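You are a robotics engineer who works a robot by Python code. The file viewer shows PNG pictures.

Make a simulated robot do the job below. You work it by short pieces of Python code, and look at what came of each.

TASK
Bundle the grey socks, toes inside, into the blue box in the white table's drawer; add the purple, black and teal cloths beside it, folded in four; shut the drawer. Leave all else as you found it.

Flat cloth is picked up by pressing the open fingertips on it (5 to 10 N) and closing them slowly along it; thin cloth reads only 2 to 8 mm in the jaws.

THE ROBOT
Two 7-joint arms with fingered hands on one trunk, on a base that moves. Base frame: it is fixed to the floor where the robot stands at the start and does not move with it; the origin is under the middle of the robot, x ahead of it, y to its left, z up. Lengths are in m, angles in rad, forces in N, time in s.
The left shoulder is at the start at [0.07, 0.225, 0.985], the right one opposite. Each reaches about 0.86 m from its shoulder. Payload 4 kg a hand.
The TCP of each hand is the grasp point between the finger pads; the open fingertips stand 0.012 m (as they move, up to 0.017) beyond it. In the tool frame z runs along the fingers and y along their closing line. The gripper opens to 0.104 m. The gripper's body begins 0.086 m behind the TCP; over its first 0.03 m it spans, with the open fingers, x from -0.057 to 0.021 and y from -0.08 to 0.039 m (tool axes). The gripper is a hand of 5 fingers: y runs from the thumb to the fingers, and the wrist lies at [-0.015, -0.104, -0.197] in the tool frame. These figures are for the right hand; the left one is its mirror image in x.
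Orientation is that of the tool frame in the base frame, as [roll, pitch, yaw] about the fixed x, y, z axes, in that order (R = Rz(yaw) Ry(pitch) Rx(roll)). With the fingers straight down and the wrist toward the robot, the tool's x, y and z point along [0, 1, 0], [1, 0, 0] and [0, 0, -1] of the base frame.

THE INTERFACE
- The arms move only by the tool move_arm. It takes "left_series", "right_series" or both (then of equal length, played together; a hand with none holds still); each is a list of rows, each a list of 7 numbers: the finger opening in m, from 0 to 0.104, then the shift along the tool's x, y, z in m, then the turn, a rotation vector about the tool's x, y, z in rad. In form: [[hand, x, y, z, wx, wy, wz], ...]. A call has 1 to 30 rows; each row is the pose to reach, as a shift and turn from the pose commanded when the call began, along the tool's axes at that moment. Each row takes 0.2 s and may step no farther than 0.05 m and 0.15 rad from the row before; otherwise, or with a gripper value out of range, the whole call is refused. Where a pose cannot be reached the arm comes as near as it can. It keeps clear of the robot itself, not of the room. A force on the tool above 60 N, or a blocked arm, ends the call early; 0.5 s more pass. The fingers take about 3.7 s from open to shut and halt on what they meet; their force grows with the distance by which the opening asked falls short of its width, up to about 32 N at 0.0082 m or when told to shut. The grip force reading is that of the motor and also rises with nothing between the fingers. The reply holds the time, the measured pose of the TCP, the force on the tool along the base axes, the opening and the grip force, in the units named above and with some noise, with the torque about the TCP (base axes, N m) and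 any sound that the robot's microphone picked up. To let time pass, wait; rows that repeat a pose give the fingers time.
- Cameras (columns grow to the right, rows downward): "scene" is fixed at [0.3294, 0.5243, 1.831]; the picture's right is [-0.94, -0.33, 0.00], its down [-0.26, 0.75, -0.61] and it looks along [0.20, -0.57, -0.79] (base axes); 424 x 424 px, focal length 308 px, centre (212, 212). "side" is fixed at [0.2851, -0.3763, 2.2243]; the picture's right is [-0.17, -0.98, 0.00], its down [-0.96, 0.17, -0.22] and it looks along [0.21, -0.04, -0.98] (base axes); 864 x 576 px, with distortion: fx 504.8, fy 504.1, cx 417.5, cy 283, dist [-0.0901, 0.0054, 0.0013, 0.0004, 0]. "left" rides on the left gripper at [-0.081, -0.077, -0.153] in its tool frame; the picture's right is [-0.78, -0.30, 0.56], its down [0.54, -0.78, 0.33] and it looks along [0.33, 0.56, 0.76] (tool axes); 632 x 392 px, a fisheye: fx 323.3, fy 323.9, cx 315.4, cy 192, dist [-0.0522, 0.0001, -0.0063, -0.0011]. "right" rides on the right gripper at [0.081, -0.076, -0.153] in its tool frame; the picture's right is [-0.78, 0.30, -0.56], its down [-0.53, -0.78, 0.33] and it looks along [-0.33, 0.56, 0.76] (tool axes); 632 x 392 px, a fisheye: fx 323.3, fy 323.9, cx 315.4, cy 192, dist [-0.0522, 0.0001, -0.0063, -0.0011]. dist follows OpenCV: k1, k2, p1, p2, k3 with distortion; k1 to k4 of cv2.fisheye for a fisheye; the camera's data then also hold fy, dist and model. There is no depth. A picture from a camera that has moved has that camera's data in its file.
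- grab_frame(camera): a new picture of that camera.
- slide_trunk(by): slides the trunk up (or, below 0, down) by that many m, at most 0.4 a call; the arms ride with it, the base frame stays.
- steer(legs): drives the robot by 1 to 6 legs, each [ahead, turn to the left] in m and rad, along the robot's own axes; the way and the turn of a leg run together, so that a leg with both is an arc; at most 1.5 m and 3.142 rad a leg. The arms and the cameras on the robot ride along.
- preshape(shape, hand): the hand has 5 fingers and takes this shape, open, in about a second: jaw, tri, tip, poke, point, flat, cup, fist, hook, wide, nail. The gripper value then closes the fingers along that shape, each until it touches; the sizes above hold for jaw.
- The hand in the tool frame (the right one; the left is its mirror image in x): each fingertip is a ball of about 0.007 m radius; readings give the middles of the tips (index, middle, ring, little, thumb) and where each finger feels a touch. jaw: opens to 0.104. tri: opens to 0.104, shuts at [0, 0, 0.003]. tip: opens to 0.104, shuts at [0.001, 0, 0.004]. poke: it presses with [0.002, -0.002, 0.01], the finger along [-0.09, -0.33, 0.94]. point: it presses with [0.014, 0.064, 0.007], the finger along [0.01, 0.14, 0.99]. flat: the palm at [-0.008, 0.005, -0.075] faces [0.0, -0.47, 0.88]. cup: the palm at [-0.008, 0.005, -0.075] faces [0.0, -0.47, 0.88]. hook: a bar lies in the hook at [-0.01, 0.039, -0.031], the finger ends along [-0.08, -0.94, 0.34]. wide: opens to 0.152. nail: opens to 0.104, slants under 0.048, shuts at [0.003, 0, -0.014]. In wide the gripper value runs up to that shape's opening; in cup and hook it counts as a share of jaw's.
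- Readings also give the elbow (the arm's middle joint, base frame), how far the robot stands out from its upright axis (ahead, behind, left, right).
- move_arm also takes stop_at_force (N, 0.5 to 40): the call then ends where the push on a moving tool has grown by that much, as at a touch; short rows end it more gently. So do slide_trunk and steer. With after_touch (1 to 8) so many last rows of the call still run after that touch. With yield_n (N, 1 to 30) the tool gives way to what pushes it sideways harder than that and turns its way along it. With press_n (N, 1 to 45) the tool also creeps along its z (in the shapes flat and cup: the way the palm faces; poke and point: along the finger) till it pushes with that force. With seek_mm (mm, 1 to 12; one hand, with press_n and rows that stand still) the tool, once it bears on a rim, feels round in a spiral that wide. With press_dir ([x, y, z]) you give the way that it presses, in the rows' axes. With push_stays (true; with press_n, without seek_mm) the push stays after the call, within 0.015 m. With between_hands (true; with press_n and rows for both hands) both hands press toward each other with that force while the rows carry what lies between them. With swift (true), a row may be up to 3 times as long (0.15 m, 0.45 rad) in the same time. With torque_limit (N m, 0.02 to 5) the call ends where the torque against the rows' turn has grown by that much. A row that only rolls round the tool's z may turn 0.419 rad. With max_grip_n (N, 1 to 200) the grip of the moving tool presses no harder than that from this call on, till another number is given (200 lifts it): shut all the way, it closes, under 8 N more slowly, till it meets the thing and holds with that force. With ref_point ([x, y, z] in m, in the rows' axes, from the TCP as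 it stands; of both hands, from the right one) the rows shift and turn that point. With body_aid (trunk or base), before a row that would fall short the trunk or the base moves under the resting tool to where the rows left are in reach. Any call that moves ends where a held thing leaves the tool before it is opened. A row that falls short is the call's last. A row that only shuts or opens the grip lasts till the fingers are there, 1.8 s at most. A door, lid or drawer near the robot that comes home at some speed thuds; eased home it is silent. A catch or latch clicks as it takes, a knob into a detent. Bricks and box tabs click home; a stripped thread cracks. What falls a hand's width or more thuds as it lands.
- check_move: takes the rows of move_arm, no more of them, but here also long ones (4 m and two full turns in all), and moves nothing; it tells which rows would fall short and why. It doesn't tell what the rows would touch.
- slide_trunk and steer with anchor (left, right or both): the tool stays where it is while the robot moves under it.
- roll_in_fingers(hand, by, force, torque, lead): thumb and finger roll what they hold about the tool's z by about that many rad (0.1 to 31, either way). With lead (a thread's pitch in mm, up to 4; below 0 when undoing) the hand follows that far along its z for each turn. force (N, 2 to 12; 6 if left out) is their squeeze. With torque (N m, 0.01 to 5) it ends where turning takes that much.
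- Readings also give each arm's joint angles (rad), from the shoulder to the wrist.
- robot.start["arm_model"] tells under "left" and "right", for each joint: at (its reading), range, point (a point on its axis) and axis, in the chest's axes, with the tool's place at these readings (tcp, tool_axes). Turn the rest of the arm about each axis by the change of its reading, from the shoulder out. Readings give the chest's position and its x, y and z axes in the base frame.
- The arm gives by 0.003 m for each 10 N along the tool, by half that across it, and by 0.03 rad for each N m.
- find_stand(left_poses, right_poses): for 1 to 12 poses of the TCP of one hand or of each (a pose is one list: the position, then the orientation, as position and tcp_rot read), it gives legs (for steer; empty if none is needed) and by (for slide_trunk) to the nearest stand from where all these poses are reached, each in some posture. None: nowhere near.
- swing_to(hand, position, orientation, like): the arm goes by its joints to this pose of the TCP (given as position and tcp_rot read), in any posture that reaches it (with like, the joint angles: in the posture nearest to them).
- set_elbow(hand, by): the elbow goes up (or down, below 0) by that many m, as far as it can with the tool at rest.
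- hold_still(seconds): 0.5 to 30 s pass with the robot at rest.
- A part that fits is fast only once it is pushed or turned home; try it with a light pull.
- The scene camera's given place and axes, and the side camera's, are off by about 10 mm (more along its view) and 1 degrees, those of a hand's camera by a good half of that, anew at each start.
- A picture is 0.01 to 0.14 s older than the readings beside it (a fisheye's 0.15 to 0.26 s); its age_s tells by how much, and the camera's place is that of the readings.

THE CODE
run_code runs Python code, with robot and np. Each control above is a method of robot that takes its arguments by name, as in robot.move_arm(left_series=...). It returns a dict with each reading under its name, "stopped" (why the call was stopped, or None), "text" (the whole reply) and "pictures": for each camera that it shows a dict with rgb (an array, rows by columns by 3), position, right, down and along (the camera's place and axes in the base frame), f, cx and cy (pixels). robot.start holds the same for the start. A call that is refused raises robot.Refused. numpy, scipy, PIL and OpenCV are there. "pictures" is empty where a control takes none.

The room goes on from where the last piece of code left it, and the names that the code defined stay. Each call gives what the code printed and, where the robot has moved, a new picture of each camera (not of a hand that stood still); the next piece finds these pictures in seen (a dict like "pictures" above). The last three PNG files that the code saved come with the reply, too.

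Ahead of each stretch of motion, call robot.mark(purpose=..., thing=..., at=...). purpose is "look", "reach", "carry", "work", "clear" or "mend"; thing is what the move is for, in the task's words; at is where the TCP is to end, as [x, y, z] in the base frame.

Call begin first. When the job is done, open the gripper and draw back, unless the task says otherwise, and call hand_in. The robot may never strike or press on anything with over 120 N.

Request:
begin()

```text
The code runs in /workdir/runs/start0.
t: 0.0
left_position: [0.3501, 0.4999, 0.8813]
left_tcp_rot: [-3.14, 0.002, 1.571]
left_wrist_force: [0.0, 0.0, 0.0]
left_wrist_torque: [0.0, 0.0, 0.0]
left_gripper_width: 0.1036
left_finger_force: 0.0
left_shape: jaw
left_fingertips: [[-0.0058, 0.0578, 0.0035], [0.011, 0.0587, 0.0039], [0.0275, 0.0595, 0.0002], [0.0423, 0.057, -0.0193], [0.0, -0.059, 0.0015]]
left_joint angles: [-0.353, 1.094, 1.108, 2.107, 1.382, -1.747, 0.101]
left_elbow: [0.032, 0.526, 0.854]
right_position: [0.5631, -0.012, 0.8539]
right_tcp_rot: [-3.142, 0.0, 1.571]
right_wrist_force: [0.0, 0.0, 0.0]
right_wrist_torque: [0.0, 0.0, 0.0]
right_gripper_width: 0.1036
right_finger_force: 0.0
right_shape: jaw
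right_fingertips: [[0.0059, 0.0579, 0.0031], [-0.0108, 0.0591, 0.0035], [-0.028, 0.0598, -0.0004], [-0.0427, 0.0569, -0.0192], [-0.0003, -0.0591, 0.0019]]
right_joint angles: [1.457, 0.33, -1.229, 1.751, -2.267, 1.721, -1.902]
right_elbow: [0.387, -0.314, 0.955]
trunk travel left (down, up): [-0.48, 0.46]
robot x, y, heading: [0.0005, 0.0012, 0.001]
stands out: [0.64, 0.27, 0.59, 0.38]
chest position: [0.0001, 0.0002, 0.9847]
chest axes: [[1.0, 0.0, -0.0001], [0.0, 1.0, -0.0002], [0.0001, 0.0002, 1.0]]
at 0 s; pictures: scene, right, left, side
```

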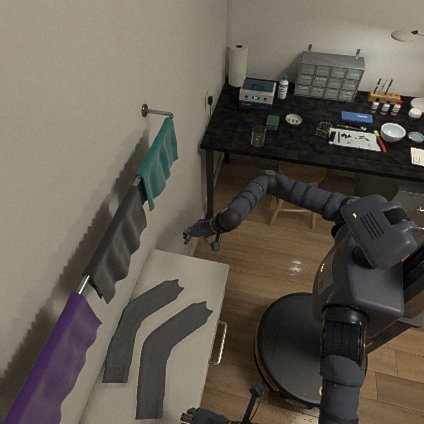

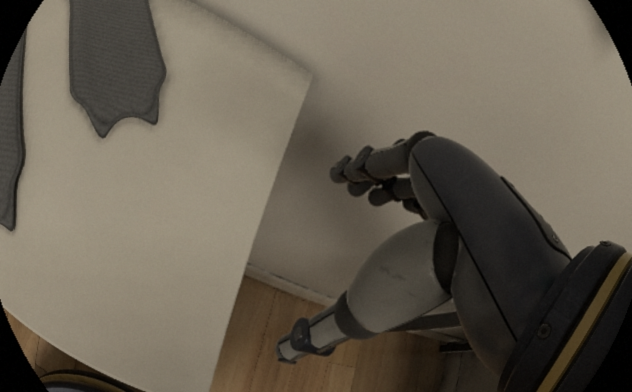

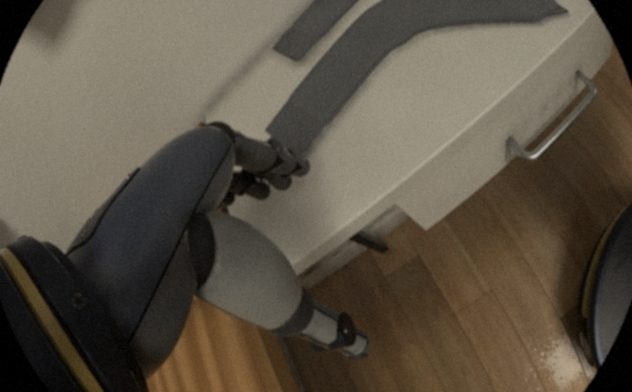

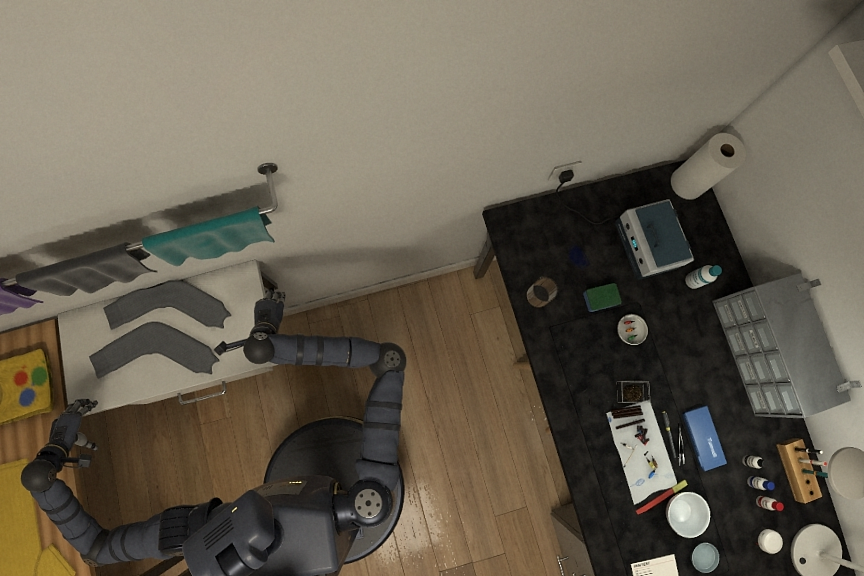

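```python
import numpy as np, cv2, os, json
from PIL import Image
print(os.getcwd())
for k,v in robot.start.items():
    if k not in ('pictures','text'): print(k, v)
P0=robot.start['pictures']
for k,p in P0.items():
    print(k,{a:b for a,b in p.items() if a!='rgb'})
def sv(name,img,s=1,box=None):
    if isinstance(img,dict): img=img['rgb']
    if box is not None: img=img[box[1]:box[3],box[0]:box[2]]
    im=cv2.resize(np.ascontiguousarray(img),None,fx=s,fy=s,interpolation=cv2.INTER_CUBIC)
    Image.fromarray(im).save(name)
sv('a.png',P0['scene'],3)
sv('b.png',P0['side'],3,(0,130,432,576))
```

```text
/workdir/runs/start0
stopped None
t 0.0
left_position [0.3501, 0.4999, 0.8813]
left_tcp_rot [-3.14, 0.002, 1.571]
left_wrist_force [0.0, 0.0, 0.0]
left_wrist_torque [0.0, 0.0, 0.0]
left_gripper_width 0.1036
left_finger_force 0.0
left_shape jaw
left_fingertips [[-0.0058, 0.0578, 0.0035], [0.011, 0.0587, 0.0039], [0.0275, 0.0595, 0.0002], [0.0423, 0.057, -0.0193], [0.0, -0.059, 0.0015]]
left_joint angles [-0.353, 1.094, 1.108, 2.107, 1.382, -1.747, 0.101]
left_elbow [0.032, 0.526, 0.854]
right_position [0.5631, -0.012, 0.8539]
right_tcp_rot [-3.142, 0.0, 1.571]
right_wrist_force [0.0, 0.0, 0.0]
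right_wrist_torque [0.0, 0.0, 0.0]
right_gripper_width 0.1036
right_finger_force 0.0
right_shape jaw
right_fingertips [[0.0059, 0.0579, 0.0031], [-0.0108, 0.0591, 0.0035], [-0.028, 0.0598, -0.0004], [-0.0427, 0.0569, -0.0192], [-0.0003, -0.0591, 0.0019]]
right_joint angles [1.457, 0.33, -1.229, 1.751, -2.267, 1.721, -1.902]
right_elbow [0.387, -0.314, 0.955]
trunk travel left (down, up) [-0.48, 0.46]
robot x, y, heading [0.0005, 0.0012, 0.001]
stands out [0.64, 0.27, 0.59, 0.38]
chest position [0.0001, 0.0002, 0.9847]
chest axes [[1.0, 0.0, -0.0001], [0.0, 1.0, -0.0002], [0.0001, 0.0002, 1.0]]
arm_model {'left': {'at': [-0.35273, 1.09362, 1.10794, 2.10609, 1.3823, -1.74777, 0.1021], 'range': [[-1.15192, 2.96706], [-0.40143, 2.56563], [-2.56563, 2.56563], [0.03491, 2.51327], [-2.86234, 2.86234], [-2.00713, 2.00713], [-3.00197, 3.00197]], 'point': [[0.0699, 0.1548, 0.0001], [0.0699, 0.2248, 0.0001], [0.0542, 0.3128, -0.0425], [0.0314, 0.5262, -0.1302], [0.103, 0.5358, -0.0593], [0.2458, 0.5147, 0.0944], [0.2788, 0.5147, 0.0504]], 'axis': [[0.0, -1.0, -0.0002], [0.9385, 0.0001, -0.3453], [0.1586, -0.8884, 0.4308], [0.7028, -0.2049, -0.6813], [-0.6774, 0.0998, -0.7288], [-0.0818, -0.9948, -0.0602], [-0.6004, 0.0009, 0.7997]], 'slides': [False, False, False, False, False, False, False], 'tcp': [0.3498, 0.4995, -0.1031], 'tool_axes': [[0.0003, 1.0, -0.001], [1.0, -0.0003, -0.0018], [-0.0018, -0.001, -1.0]]}, 'right': {'at': [1.45752, 0.32917, -1.22941, 1.75039, -2.26753, 1.7202, -1.90189], 'range': [[-1.15192, 2.96706], [-0.40143, 2.56563], [-2.56563, 2.56563], [0.03491, 2.51327], [-2.86234, 2.86234], [-2.00713, 2.00713], [-3.00197, 3.00197]], 'point': [[0.0699, -0.1552, 0.0], [0.0699, -0.2252, 0.0], [0.163, -0.2572, -0.0105], [0.387, -0.314, -0.0293], [0.4233, -0.2245, 0.0007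], [0.4585, -0.0274, 0.0666], [0.4916, -0.0273, 0.0227]], 'axis': [[0.0, -1.0, -0.0002], [-0.1129, 0.0002, -0.9936], [0.9402, -0.3233, -0.1069], [-0.0012, -0.317, 0.9484], [0.1671, 0.935, 0.3127], [-0.7554, 0.3252, -0.5688], [0.6016, 0.0004, -0.7988]], 'slides': [False, False, False, False, False, False, False], 'tcp': [0.5629, -0.0123, -0.1306], 'tool_axes': [[-0.0001, 1.0, 0.0004], [1.0, 0.0001, -0.0003], [-0.0003, 0.0004, -1.0]]}}
scene {'position': array([0.3294, 0.5243, 1.831 ]), 'right': array([-0.945 , -0.3272,  0.    ]), 'down': array([-0.2599,  0.7506, -0.6075]), 'along': array([ 0.1987, -0.574 , -0.7943]), 'f': 308.2, 'cx': 212.0, 'cy': 212.0, 'age_s': 0.048}
right {'position': array([0.4872, 0.0692, 1.0065]), 'right': array([ 0.2981, -0.7757,  0.5562]), 'down': array([-0.7768, -0.5358, -0.3308]), 'along': array([ 0.5546, -0.3334, -0.7623]), 'f': 323.3, 'cx': 315.4, 'cy': 192.0, 'fy': 323.9, 'dist': array([-0.0522,  0.0001, -0.0063, -0.0011]), 'model': 'fisheye', 'age_s': 0.215}
left {'position': array([0.2736, 0.4185, 1.0347]), 'right': array([-0.2972, -0.7773, -0.5544]), 'down': array([-0.7786,  0.5335, -0.3306]), 'along': array([ 0.5527,  0.3334, -0.7637]), 'f': 323.3, 'cx': 315.4, 'cy': 192.0, 'fy': 323.9, 'dist': array([-0.0522,  0.0001, -0.0063, -0.0011]), 'model': 'fisheye', 'age_s': 0.255}
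side {'position': array([ 0.2851, -0.3763,  2.2243]), 'right': array([-0.1735, -0.9848,  0.    ]), 'down': array([-0.9617,  0.1695, -0.2153]), 'along': array([ 0.212 , -0.0374, -0.9766]), 'f': 504.8, 'cx': 417.5, 'cy': 283.0, 'fy': 504.1, 'dist': array([-0.0901,  0.0054,  0.0013,  0.0004,  0.    ]), 'model': 'radial', 'age_s': 0.036}
at 0 s; pictures: a.png, b.png
```

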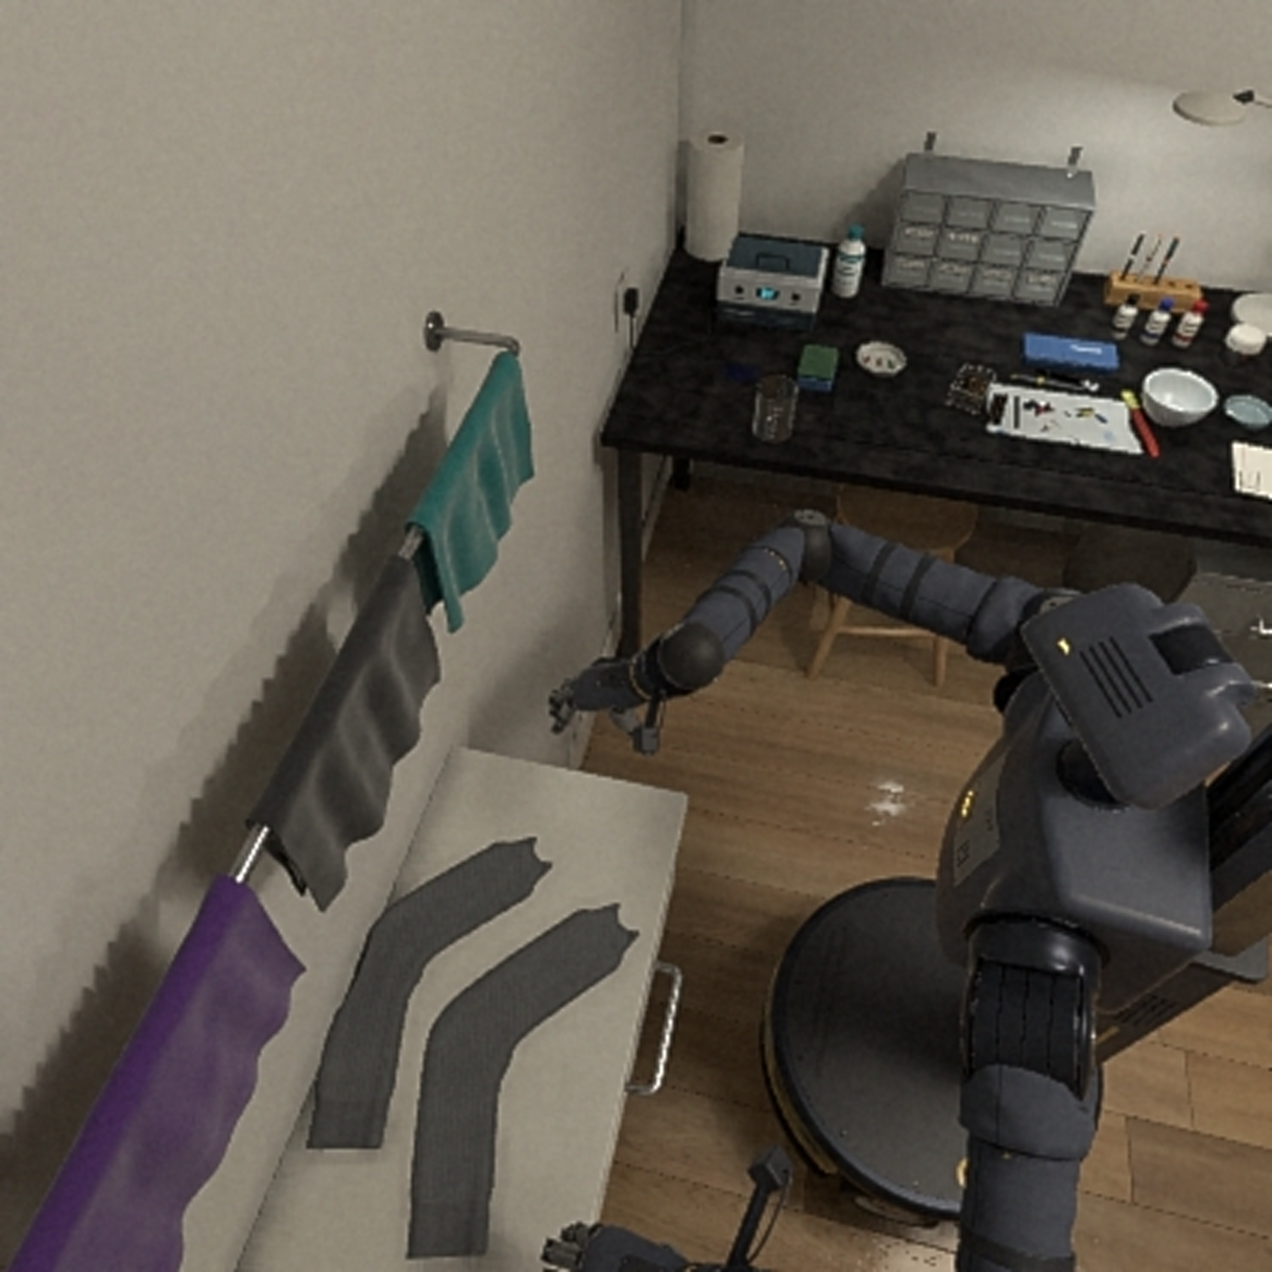

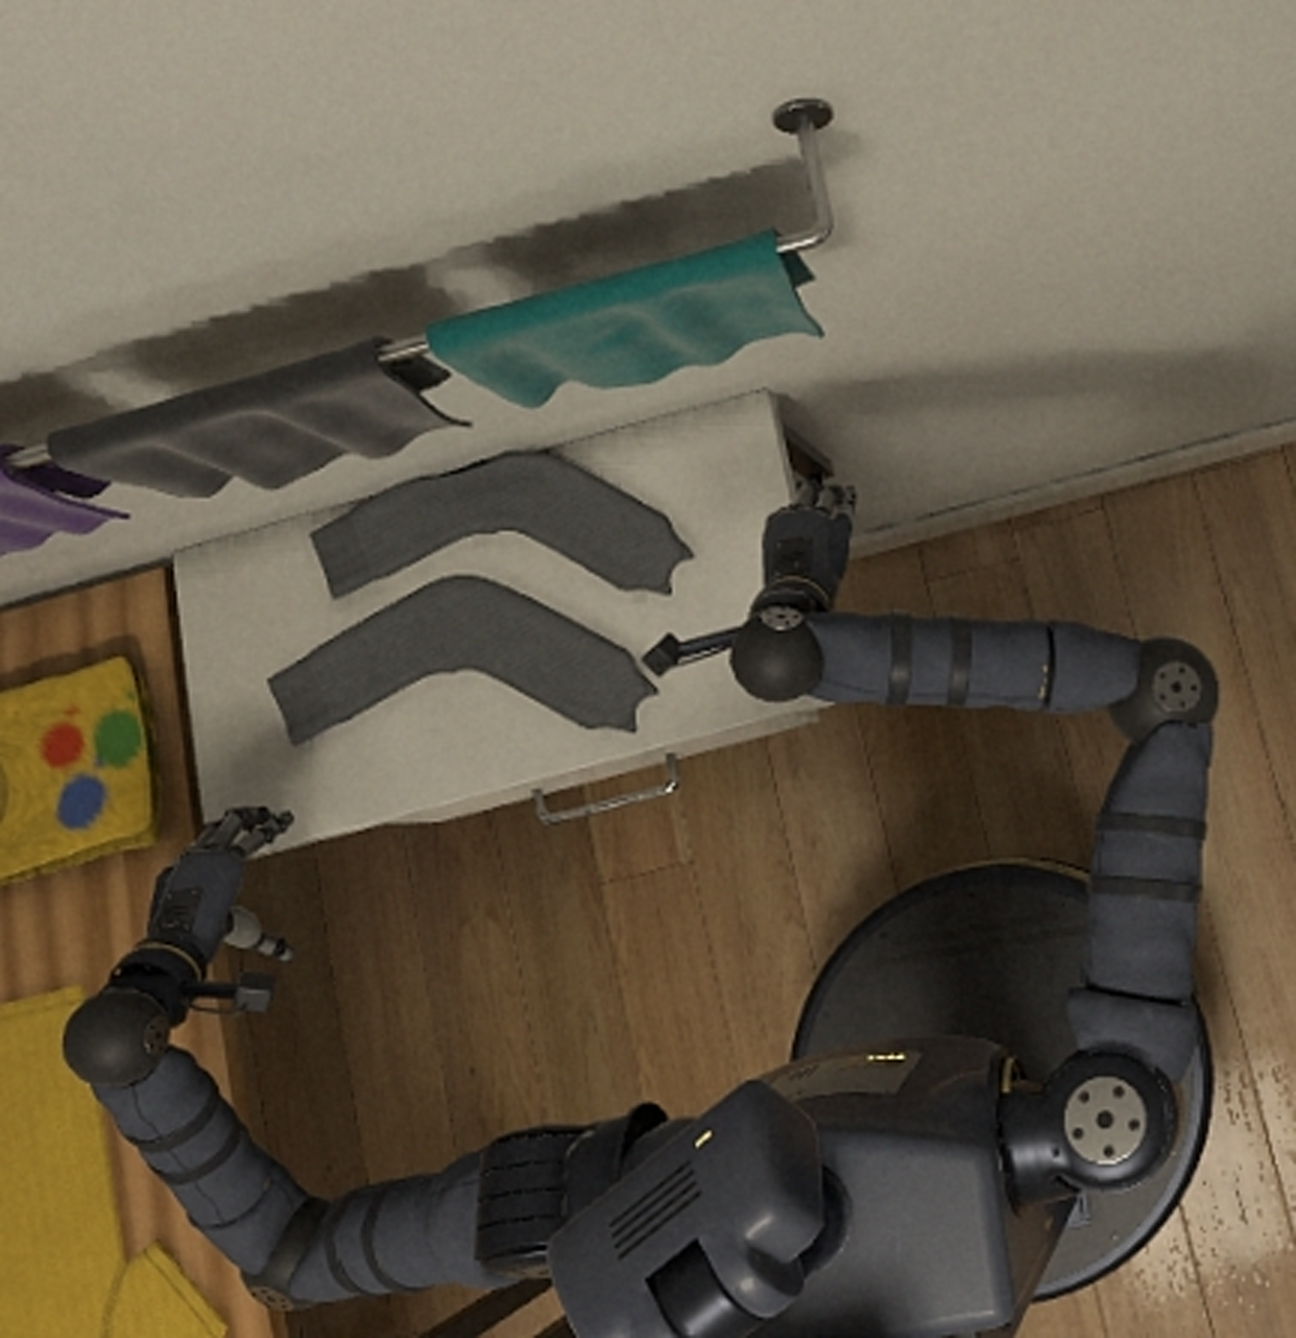

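```python
from scipy.spatial.transform import Rotation as Rot
np.set_printoptions(precision=4,suppress=True,linewidth=160)
def camR(p): return np.array([p['right'],p['down'],p['along']],float)
def Kof(p): return np.array([[p['f'],0,p['cx']],[0,p.get('fy',p['f']),p['cy']],[0,0,1.]])
def ray(p,uv):
    uv=np.array(uv,float).reshape(-1,1,2); m=p.get('model')
    if m=='fisheye': n=cv2.fisheye.undistortPoints(uv,Kof(p),np.array(p['dist'],float))
    elif m=='radial': n=cv2.undistortPoints(uv,Kof(p),np.array(p['dist'],float))
    else: n=cv2.undistortPoints(uv,Kof(p),None)
    n=n.reshape(-1,2); d=np.c_[n,np.ones(len(n))]@camR(p)
    d/=np.linalg.norm(d,axis=1)[:,None]
    return d
def proj(p,X):
    X=np.array(X,float).reshape(-1,3); c=(X-np.array(p['position']))@camR(p).T; m=p.get('model')
    if m=='fisheye':
        r=np.hypot(c[:,0],c[:,1]); th=np.arctan2(r,c[:,2]); k=p['dist']
        td=th*(1+k[0]*th**2+k[1]*th**4+k[2]*th**6+k[3]*th**8)
        s=td/np.maximum(r,1e-9)
        return np.c_[p['f']*c[:,0]*s+p['cx'],p['fy']*c[:,1]*s+p['cy']]
    d=np.array(p['dist'],float) if m=='radial' else None
    return cv2.projectPoints(c.reshape(-1,1,3),np.zeros(3),np.zeros(3),Kof(p),d)[0].reshape(-1,2)
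def onz(p,uv,z):
    d=ray(p,uv); o=np.array(p['position']); t=(z-o[2])/d[:,2]
    return o+d*t[:,None]
def onx(p,uv,x):
    d=ray(p,uv); o=np.array(p['position']); t=(x-o[0])/d[:,0]
    return o+d*t[:,None]
def tri(*obs):
    A=np.zeros((3,3));b=np.zeros(3);L=[]
    for p,uv in obs:
        d=ray(p,uv)[0];o=np.array(p['position']);M=np.eye(3)-np.outer(d,d);A+=M;b+=M@o;L.append((M,o))
    X=np.linalg.solve(A,b)
    return X,[round(float(np.linalg.norm(M@(X-o))),4) for M,o in L]
sc=P0['scene'];sd=P0['side'];lc=P0['left'];rc=P0['right']
def A(x,y): return ((x+.5)/3-.5,(y+.5)/3-.5)
def B(x,y): return ((x+.5)/3-.5,(y+.5)/3-.5+130)
print('table back right',tri((sc,A(456,746)),(sd,B(767,389)),(rc,(313,77))))
print('table back right',tri((sc,A(456,746)),(sd,B(767,389))))
print('sock far cuff back',tri((sc,A(308,1146)),(sd,B(310,535)),(lc,(274,47))))
print('sock far cuff front',tri((sc,A(381,1147)),(sd,B(332,598)),(lc,(297,61))))
print('sock near cuff back',tri((sc,A(408,1256)),(sd,B(268,680)),(lc,(266,130))))
print('sock near cuff front',tri((sc,A(486,1254)),(sd,B(293,745))))
print('far toe1',tri((sc,A(551,864)),(sd,B(671,594)),(rc,(103,137))))
print('far toe2',tri((sc,A(533,838)),(sd,B(693,555)),(rc,(156,124))))
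print('near toe1',tri((sc,A(638,933)),(sd,B(635,731))))
print('near toe2',tri((sc,A(617,904)),(sd,B(658,689)),(rc,(13,230))))
print('handle L',tri((sc,A(655,1088)),(sd,B(546,820)),(lc,(532,157))))
print('handle R',tri((sc,A(678,971)),(sd,B(673,790)),(lc,(595,90))))
print('rail mount',tri((sc,A(433,331)),(sd,B(803,114))))
print('rail corner',tri((sc,A(515,345)),(sd,B(826,235))))
print('teal top L',tri((sc,A(413,525)),(sd,B(428,335))))
print('teal bot L',tri((sc,A(453,632)),(sd,B(535,407))))
print('teal bot R',tri((sc,A(534,473)),(sd,B(822,336))))
print('black bot L',tri((sc,A(324,911)),(sd,B(208,497))))
print('black bot R',tri((sc,A(440,677)),(sd,B(470,424))))
print('black top L',tri((sc,A(260,823)),(sd,B(50,445))))
print('purple bot R',tri((sc,A(305,968)),(sd,B(129,516))))
sv('a.png',lc,2);sv('b.png',rc,2)
```

```text
table back right (array([0.7463, 0.0274, 0.808 ]), [0.0009, 0.002, 0.0026])
table back right (array([0.7463, 0.0259, 0.8069]), [0.0006, 0.0006])
sock far cuff back (array([0.6779, 0.4892, 0.8193]), [0.0053, 0.0012, 0.0044])
sock far cuff front (array([0.6109, 0.4685, 0.8194]), [0.0068, 0.0012, 0.0058])
sock near cuff back (array([0.5428, 0.538 , 0.8195]), [0.0071, 0.0016, 0.0058])
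sock near cuff front (array([0.4763, 0.5079, 0.8342]), [0.0023, 0.0023])
far toe1 (array([0.5648, 0.1371, 0.8155]), [0.0043, 0.006, 0.0017])
far toe2 (array([0.598 , 0.1131, 0.813 ]), [0.0043, 0.0049, 0.0006])
near toe1 (array([0.4413, 0.1822, 0.8181]), [0.0054, 0.0054])
near toe2 (array([0.4776, 0.1575, 0.8129]), [0.0031, 0.0058, 0.0027])
handle L (array([0.3789, 0.3144, 0.7303]), [0.0076, 0.0058, 0.0058])
handle R (array([0.3915, 0.1847, 0.7271]), [0.0085, 0.0095, 0.0056])
rail mount (array([ 0.7754, -0.1549,  1.2938]), [0.0005, 0.0005])
rail corner (array([ 0.6886, -0.1607,  1.2928]), [0.0026, 0.0026])
teal top L (array([0.6596, 0.1018, 1.3109]), [0.001, 0.001])
teal bot L (array([0.649 , 0.0968, 1.171 ]), [0.0039, 0.0039])
teal bot R (array([ 0.6636, -0.121 ,  1.1698]), [0.0027, 0.0027])
black bot L (array([0.6276, 0.3593, 1.164 ]), [0.0037, 0.0037])
black bot R (array([0.6411, 0.1454, 1.1719]), [0.0006, 0.0006])
black top L (array([0.6278, 0.3626, 1.3192]), [0.0013, 0.0013])
purple bot R (array([0.6125, 0.4049, 1.1879]), [0.0003, 0.0003])
at 0 s; pictures: a.png, b.png
```

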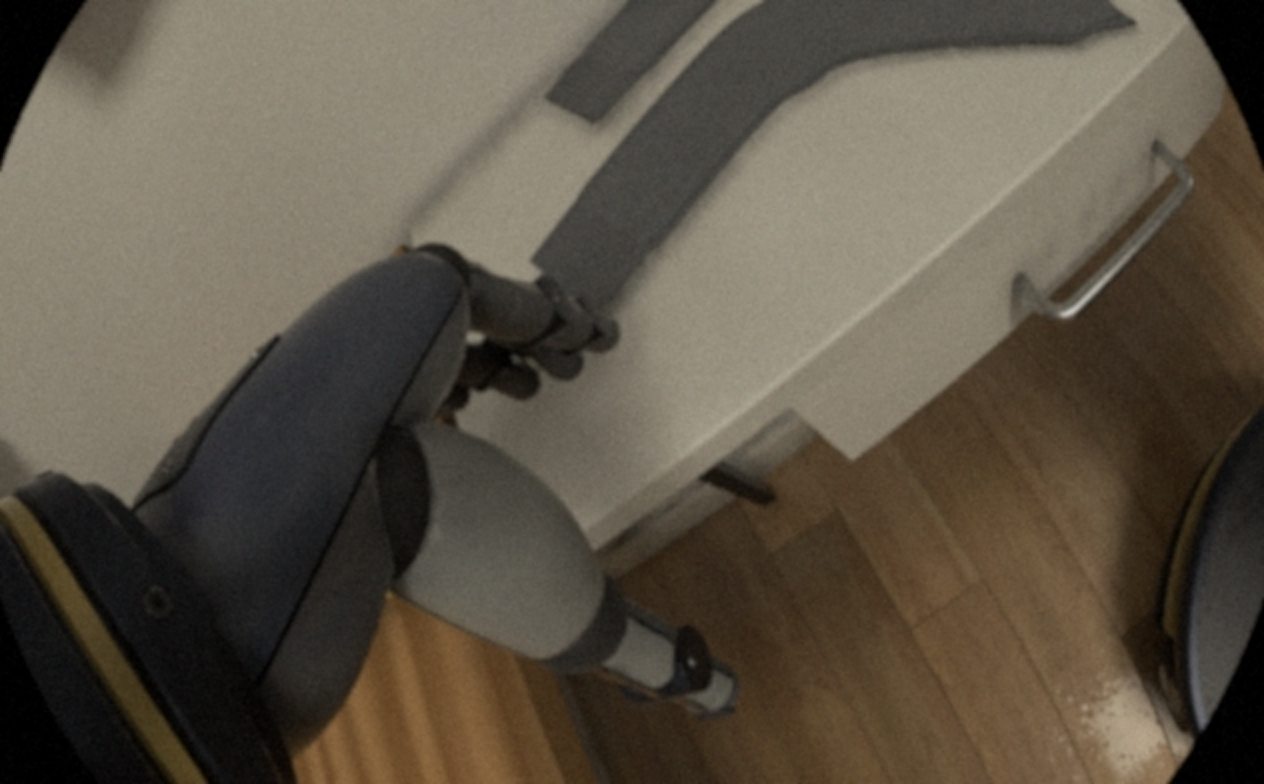

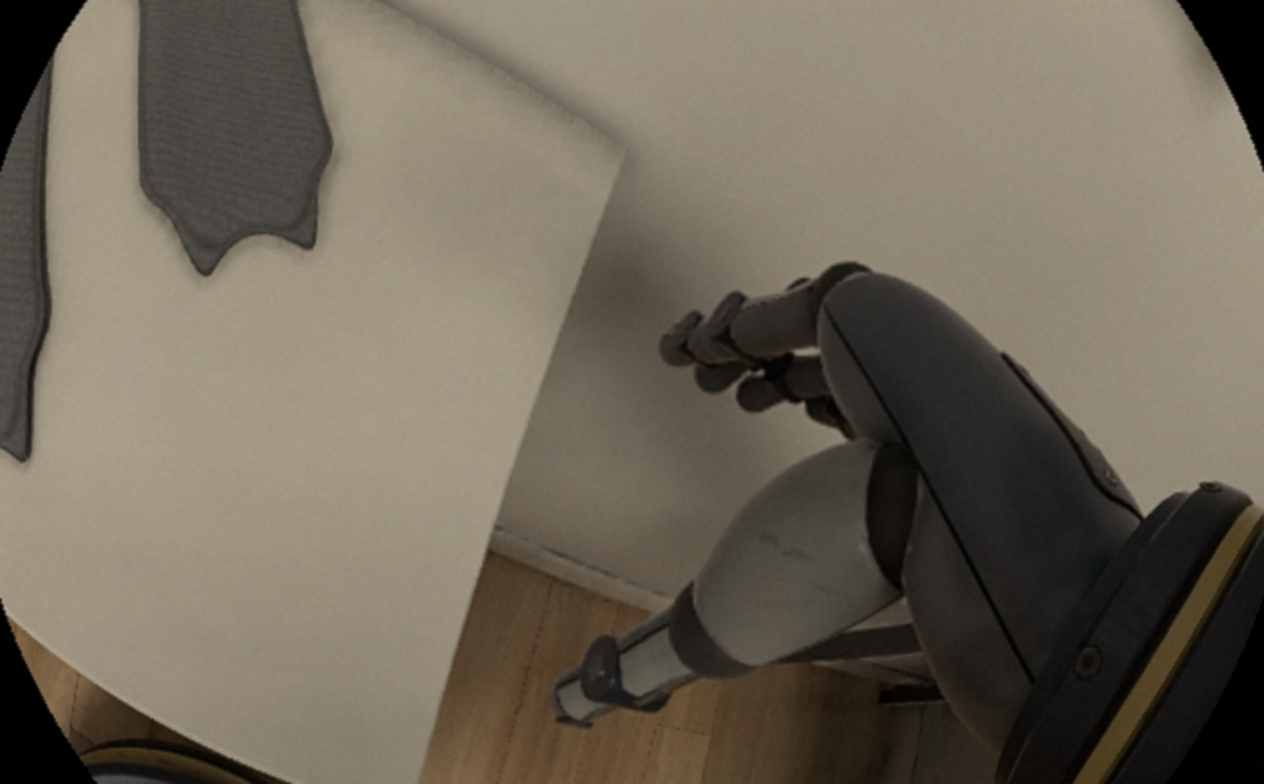

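```python
def ortho(p,z,xr=(0.2,0.85),yr=(-0.15,0.8),res=0.001,grid=0.05):
    xs=np.arange(xr[1],xr[0],-res); ys=np.arange(yr[1],yr[0],-res)
    X,Y=np.meshgrid(xs,ys,indexing='ij')
    Pw=np.c_[X.ravel(),Y.ravel(),np.full(X.size,z)]
    uv=proj(p,Pw).astype(np.float32)
    c=(Pw-np.array(p['position']))@np.array(p['along'])
    if p.get('model')!='fisheye': uv[c<=0]=-100
    im=cv2.remap(np.ascontiguousarray(p['rgb']),uv[:,0].reshape(X.shape),uv[:,1].reshape(X.shape),cv2.INTER_CUBIC)
    if grid:
        ov=im.copy()
        for x in np.arange(np.ceil(xr[0]/grid)*grid,xr[1],grid):
            r=int(round((xr[1]-x)/res)); cv2.line(ov,(0,r),(im.shape[1],r),(255,255,0),1)
        for y in np.arange(np.ceil(yr[0]/grid)*grid,yr[1],grid):
            c_=int(round((yr[1]-y)/res)); cv2.line(ov,(c_,0),(c_,im.shape[0]),(255,255,0),1)
        im=cv2.addWeighted(im,0.78,ov,0.22,0)
        for x in np.arange(np.ceil(xr[0]/grid)*grid,xr[1],grid):
            r=int(round((xr[1]-x)/res)); cv2.putText(im,'%.2f'%x,(2,r-2),cv2.FONT_HERSHEY_SIMPLEX,0.4,(255,0,0),1)
        for y in np.arange(np.ceil(yr[0]/grid)*grid,yr[1],grid):
            c_=int(round((yr[1]-y)/res)); cv2.putText(im,'%.2f'%y,(c_+1,12),cv2.FONT_HERSHEY_SIMPLEX,0.4,(255,0,0),1)
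    return im
sv('a.png',ortho(sd,0.812,res=0.0008));sv('b.png',ortho(sc,0.812,res=0.0008))
sv('c.png',np.vstack([ortho(lc,0.812),ortho(rc,0.812)]))
```

```text
at 0 s; pictures: a.png, b.png, c.png
```

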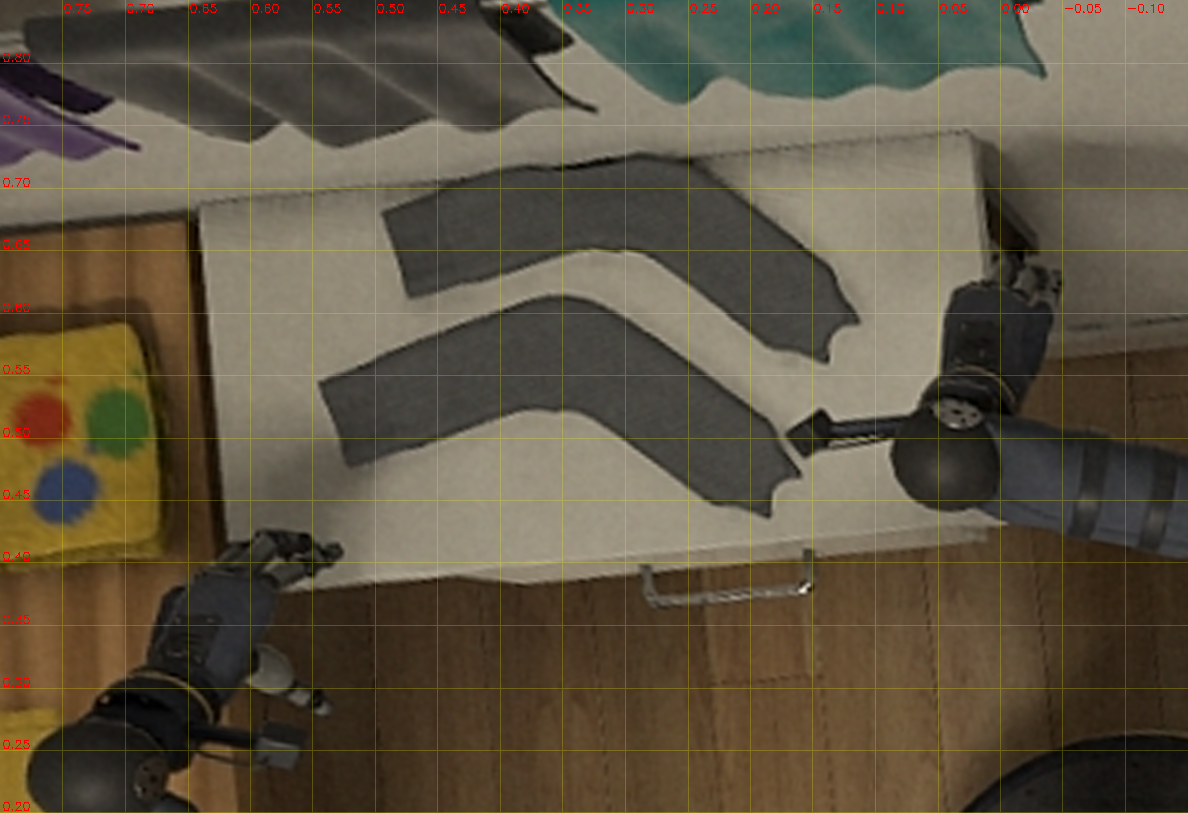

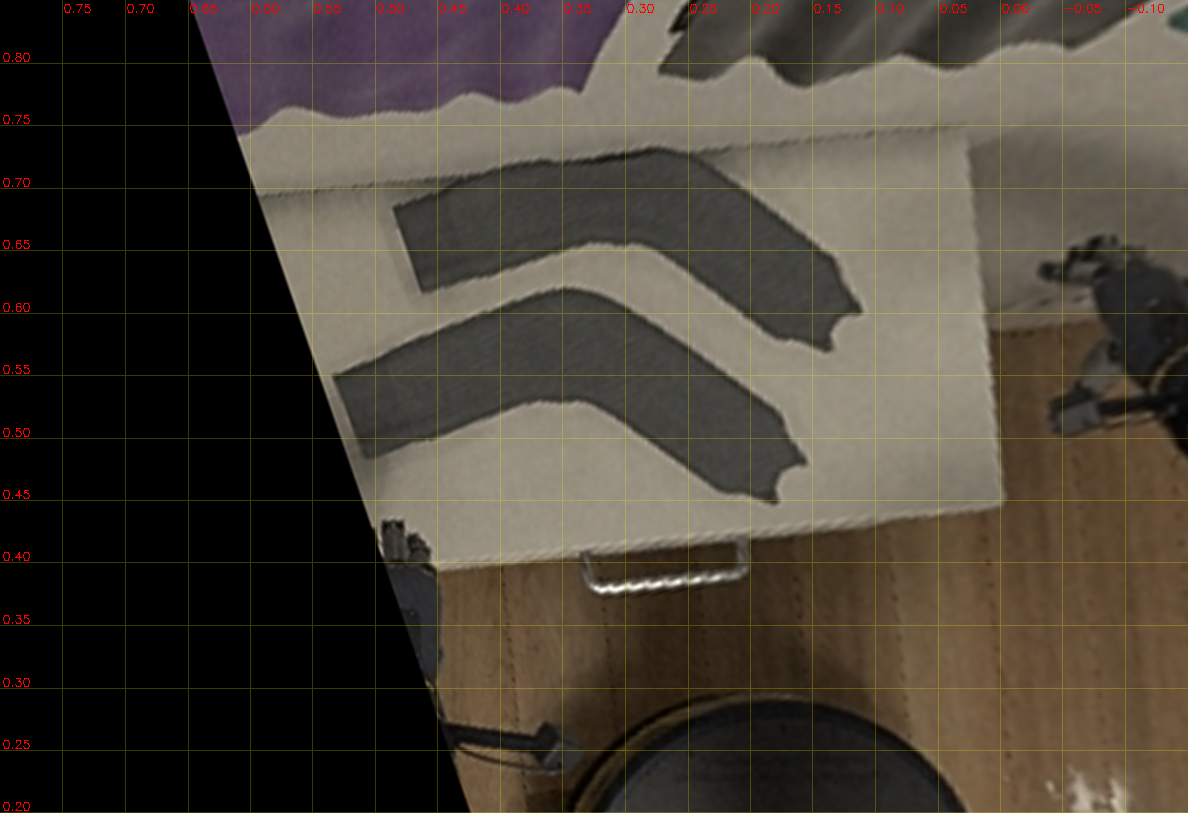

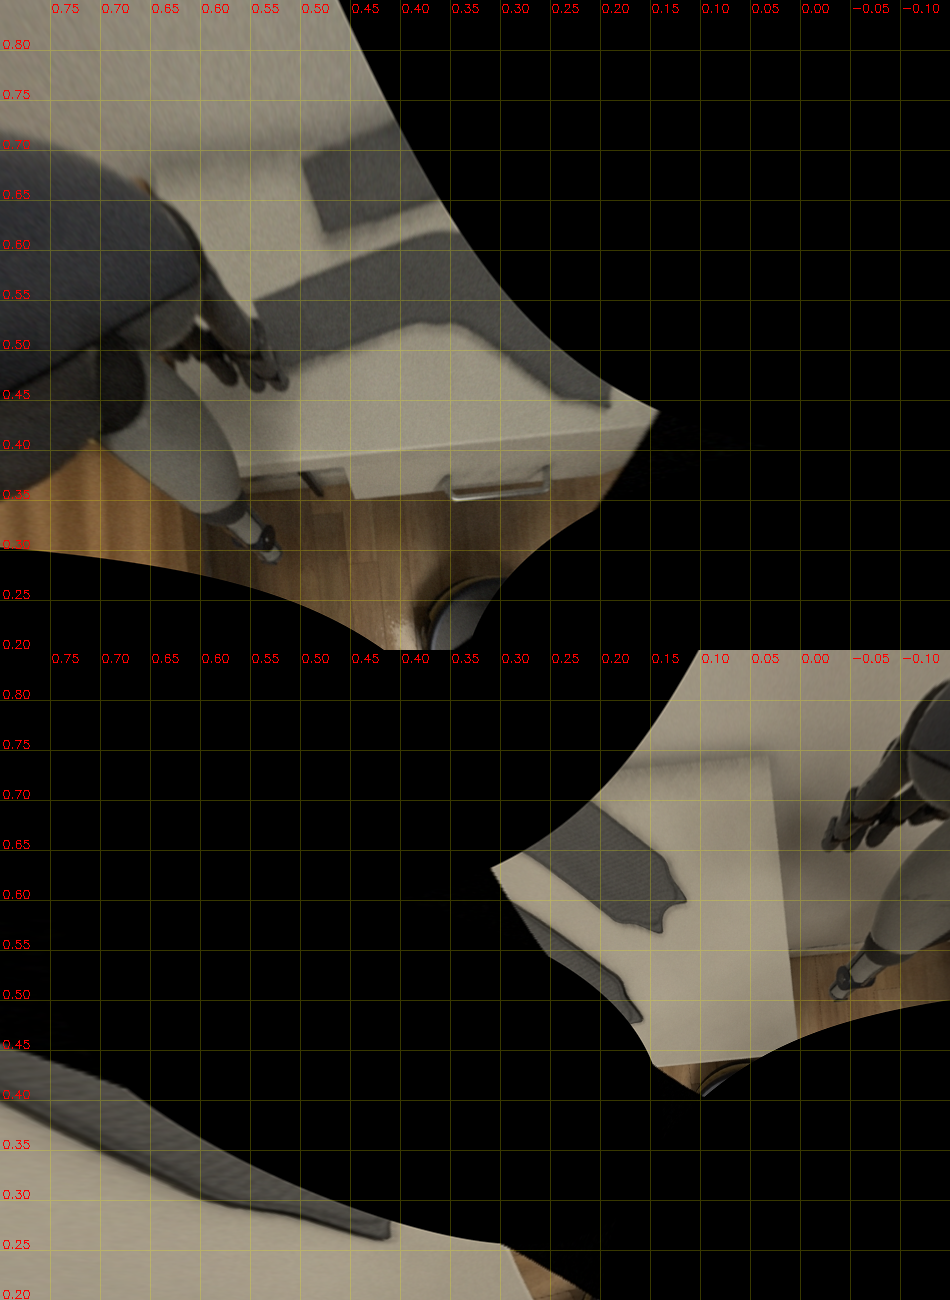

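```python
AM=robot.start['arm_model']
def fk(h,q,full=False):
    m=AM[h];R=np.eye(3);t=np.zeros(3);pts=[];axs=[]
    for i in range(7):
        a=np.array(m['axis'][i]);a/=np.linalg.norm(a);p=np.array(m['point'][i])
        pts.append(R@p+t);axs.append(R@a)
        Ri=Rot.from_rotvec(a*(q[i]-m['at'][i])).as_matrix()
        t=R@(p-Ri@p)+t;R=R@Ri
    P=R@np.array(m['tcp'])+t;Rt=R@np.array(m['tool_axes']).T
    return (P,Rt,np.array(pts),np.array(axs)) if full else (P,Rt)
for h in ('left','right'):
    P,R,pts,axs=fk(h,AM[h]['at'],True)
    print(h,np.linalg.norm(pts[3]-pts[1]),np.linalg.norm(pts[5]-pts[3]),R.T@(pts[5]-P))
    print(max(np.linalg.norm(fk(h,[0,0.3,0,e,0,0,0],True)[2][5]-fk(h,[0,0.3,0,e,0,0,0],True)[2][1]) for e in np.arange(0.035,1,0.05)))
# wooden table edge seen from two cameras at several heights
for z in (0.7,0.75,0.8):
    print(z,onz(sd,[B(165,572),B(222,1000),B(262,1230)],z), onz(lc,[(258,328),(275,390)],z))
print('floor at bottom of side pic',onz(sd,[(100,575),(200,575),(300,575),(420,575)],0))
print('black table',onz(sd,[(484,210),(570,500)],0.8), tri((sd,(484,210)),(sc,A(603,440))))
print('chest led',tri((sc,A(968,803)),(sd,B(886,1057))))
print('head led',tri((sc,A(1064,646)),(sd,B(703,1139))))
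sv('a.png',P0['side'],3,(0,330,432,576)); sv('b.png',P0['side'],6,(0,150,290,330)); sv('c.png',P0['scene'],5,(0,90,212,424))
```

```text
left 0.33060898354400475 0.31071654284894457 [ 0.015  -0.1044 -0.1973]
0.6413145391838493
right 0.3305999697519647 0.31056178129319134 [-0.015  -0.1045 -0.1972]
0.6411588778897547
0.7 [[0.6982 0.7313 0.7   ]
 [0.2477 0.6875 0.7   ]
 [0.0205 0.6636 0.7   ]] [[0.3788 0.7201 0.7   ]
 [0.285  0.7222 0.7   ]]
0.75 [[0.6846 0.6949 0.75  ]
 [0.249  0.6526 0.75  ]
 [0.0291 0.6295 0.75  ]] [[0.3631 0.6751 0.75  ]
 [0.2833 0.6768 0.75  ]]
0.8 [[0.6711 0.6586 0.8   ]
 [0.2502 0.6177 0.8   ]
 [0.0378 0.5954 0.8   ]] [[0.3474 0.63   0.8   ]
 [0.2816 0.6315 0.8   ]]
floor at bottom of side pic [[-0.2539  1.0966  0.    ]
 [-0.3059  0.652   0.    ]
 [-0.3647  0.2314  0.    ]
 [-0.4448 -0.2579  0.    ]]
black table [[ 0.7807 -0.666   0.8   ]
 [-0.068  -0.7319  0.8   ]] (array([ 0.8105, -0.6823,  0.7193]), [0.0017, 0.0017])
chest led (array([ 0.1317, -0.0396,  0.9154]), [0.0088, 0.0088])
head led (array([ 0.1423, -0.0039,  1.2428]), [0.0102, 0.0102])
at 0 s; pictures: a.png, b.png, c.png
```

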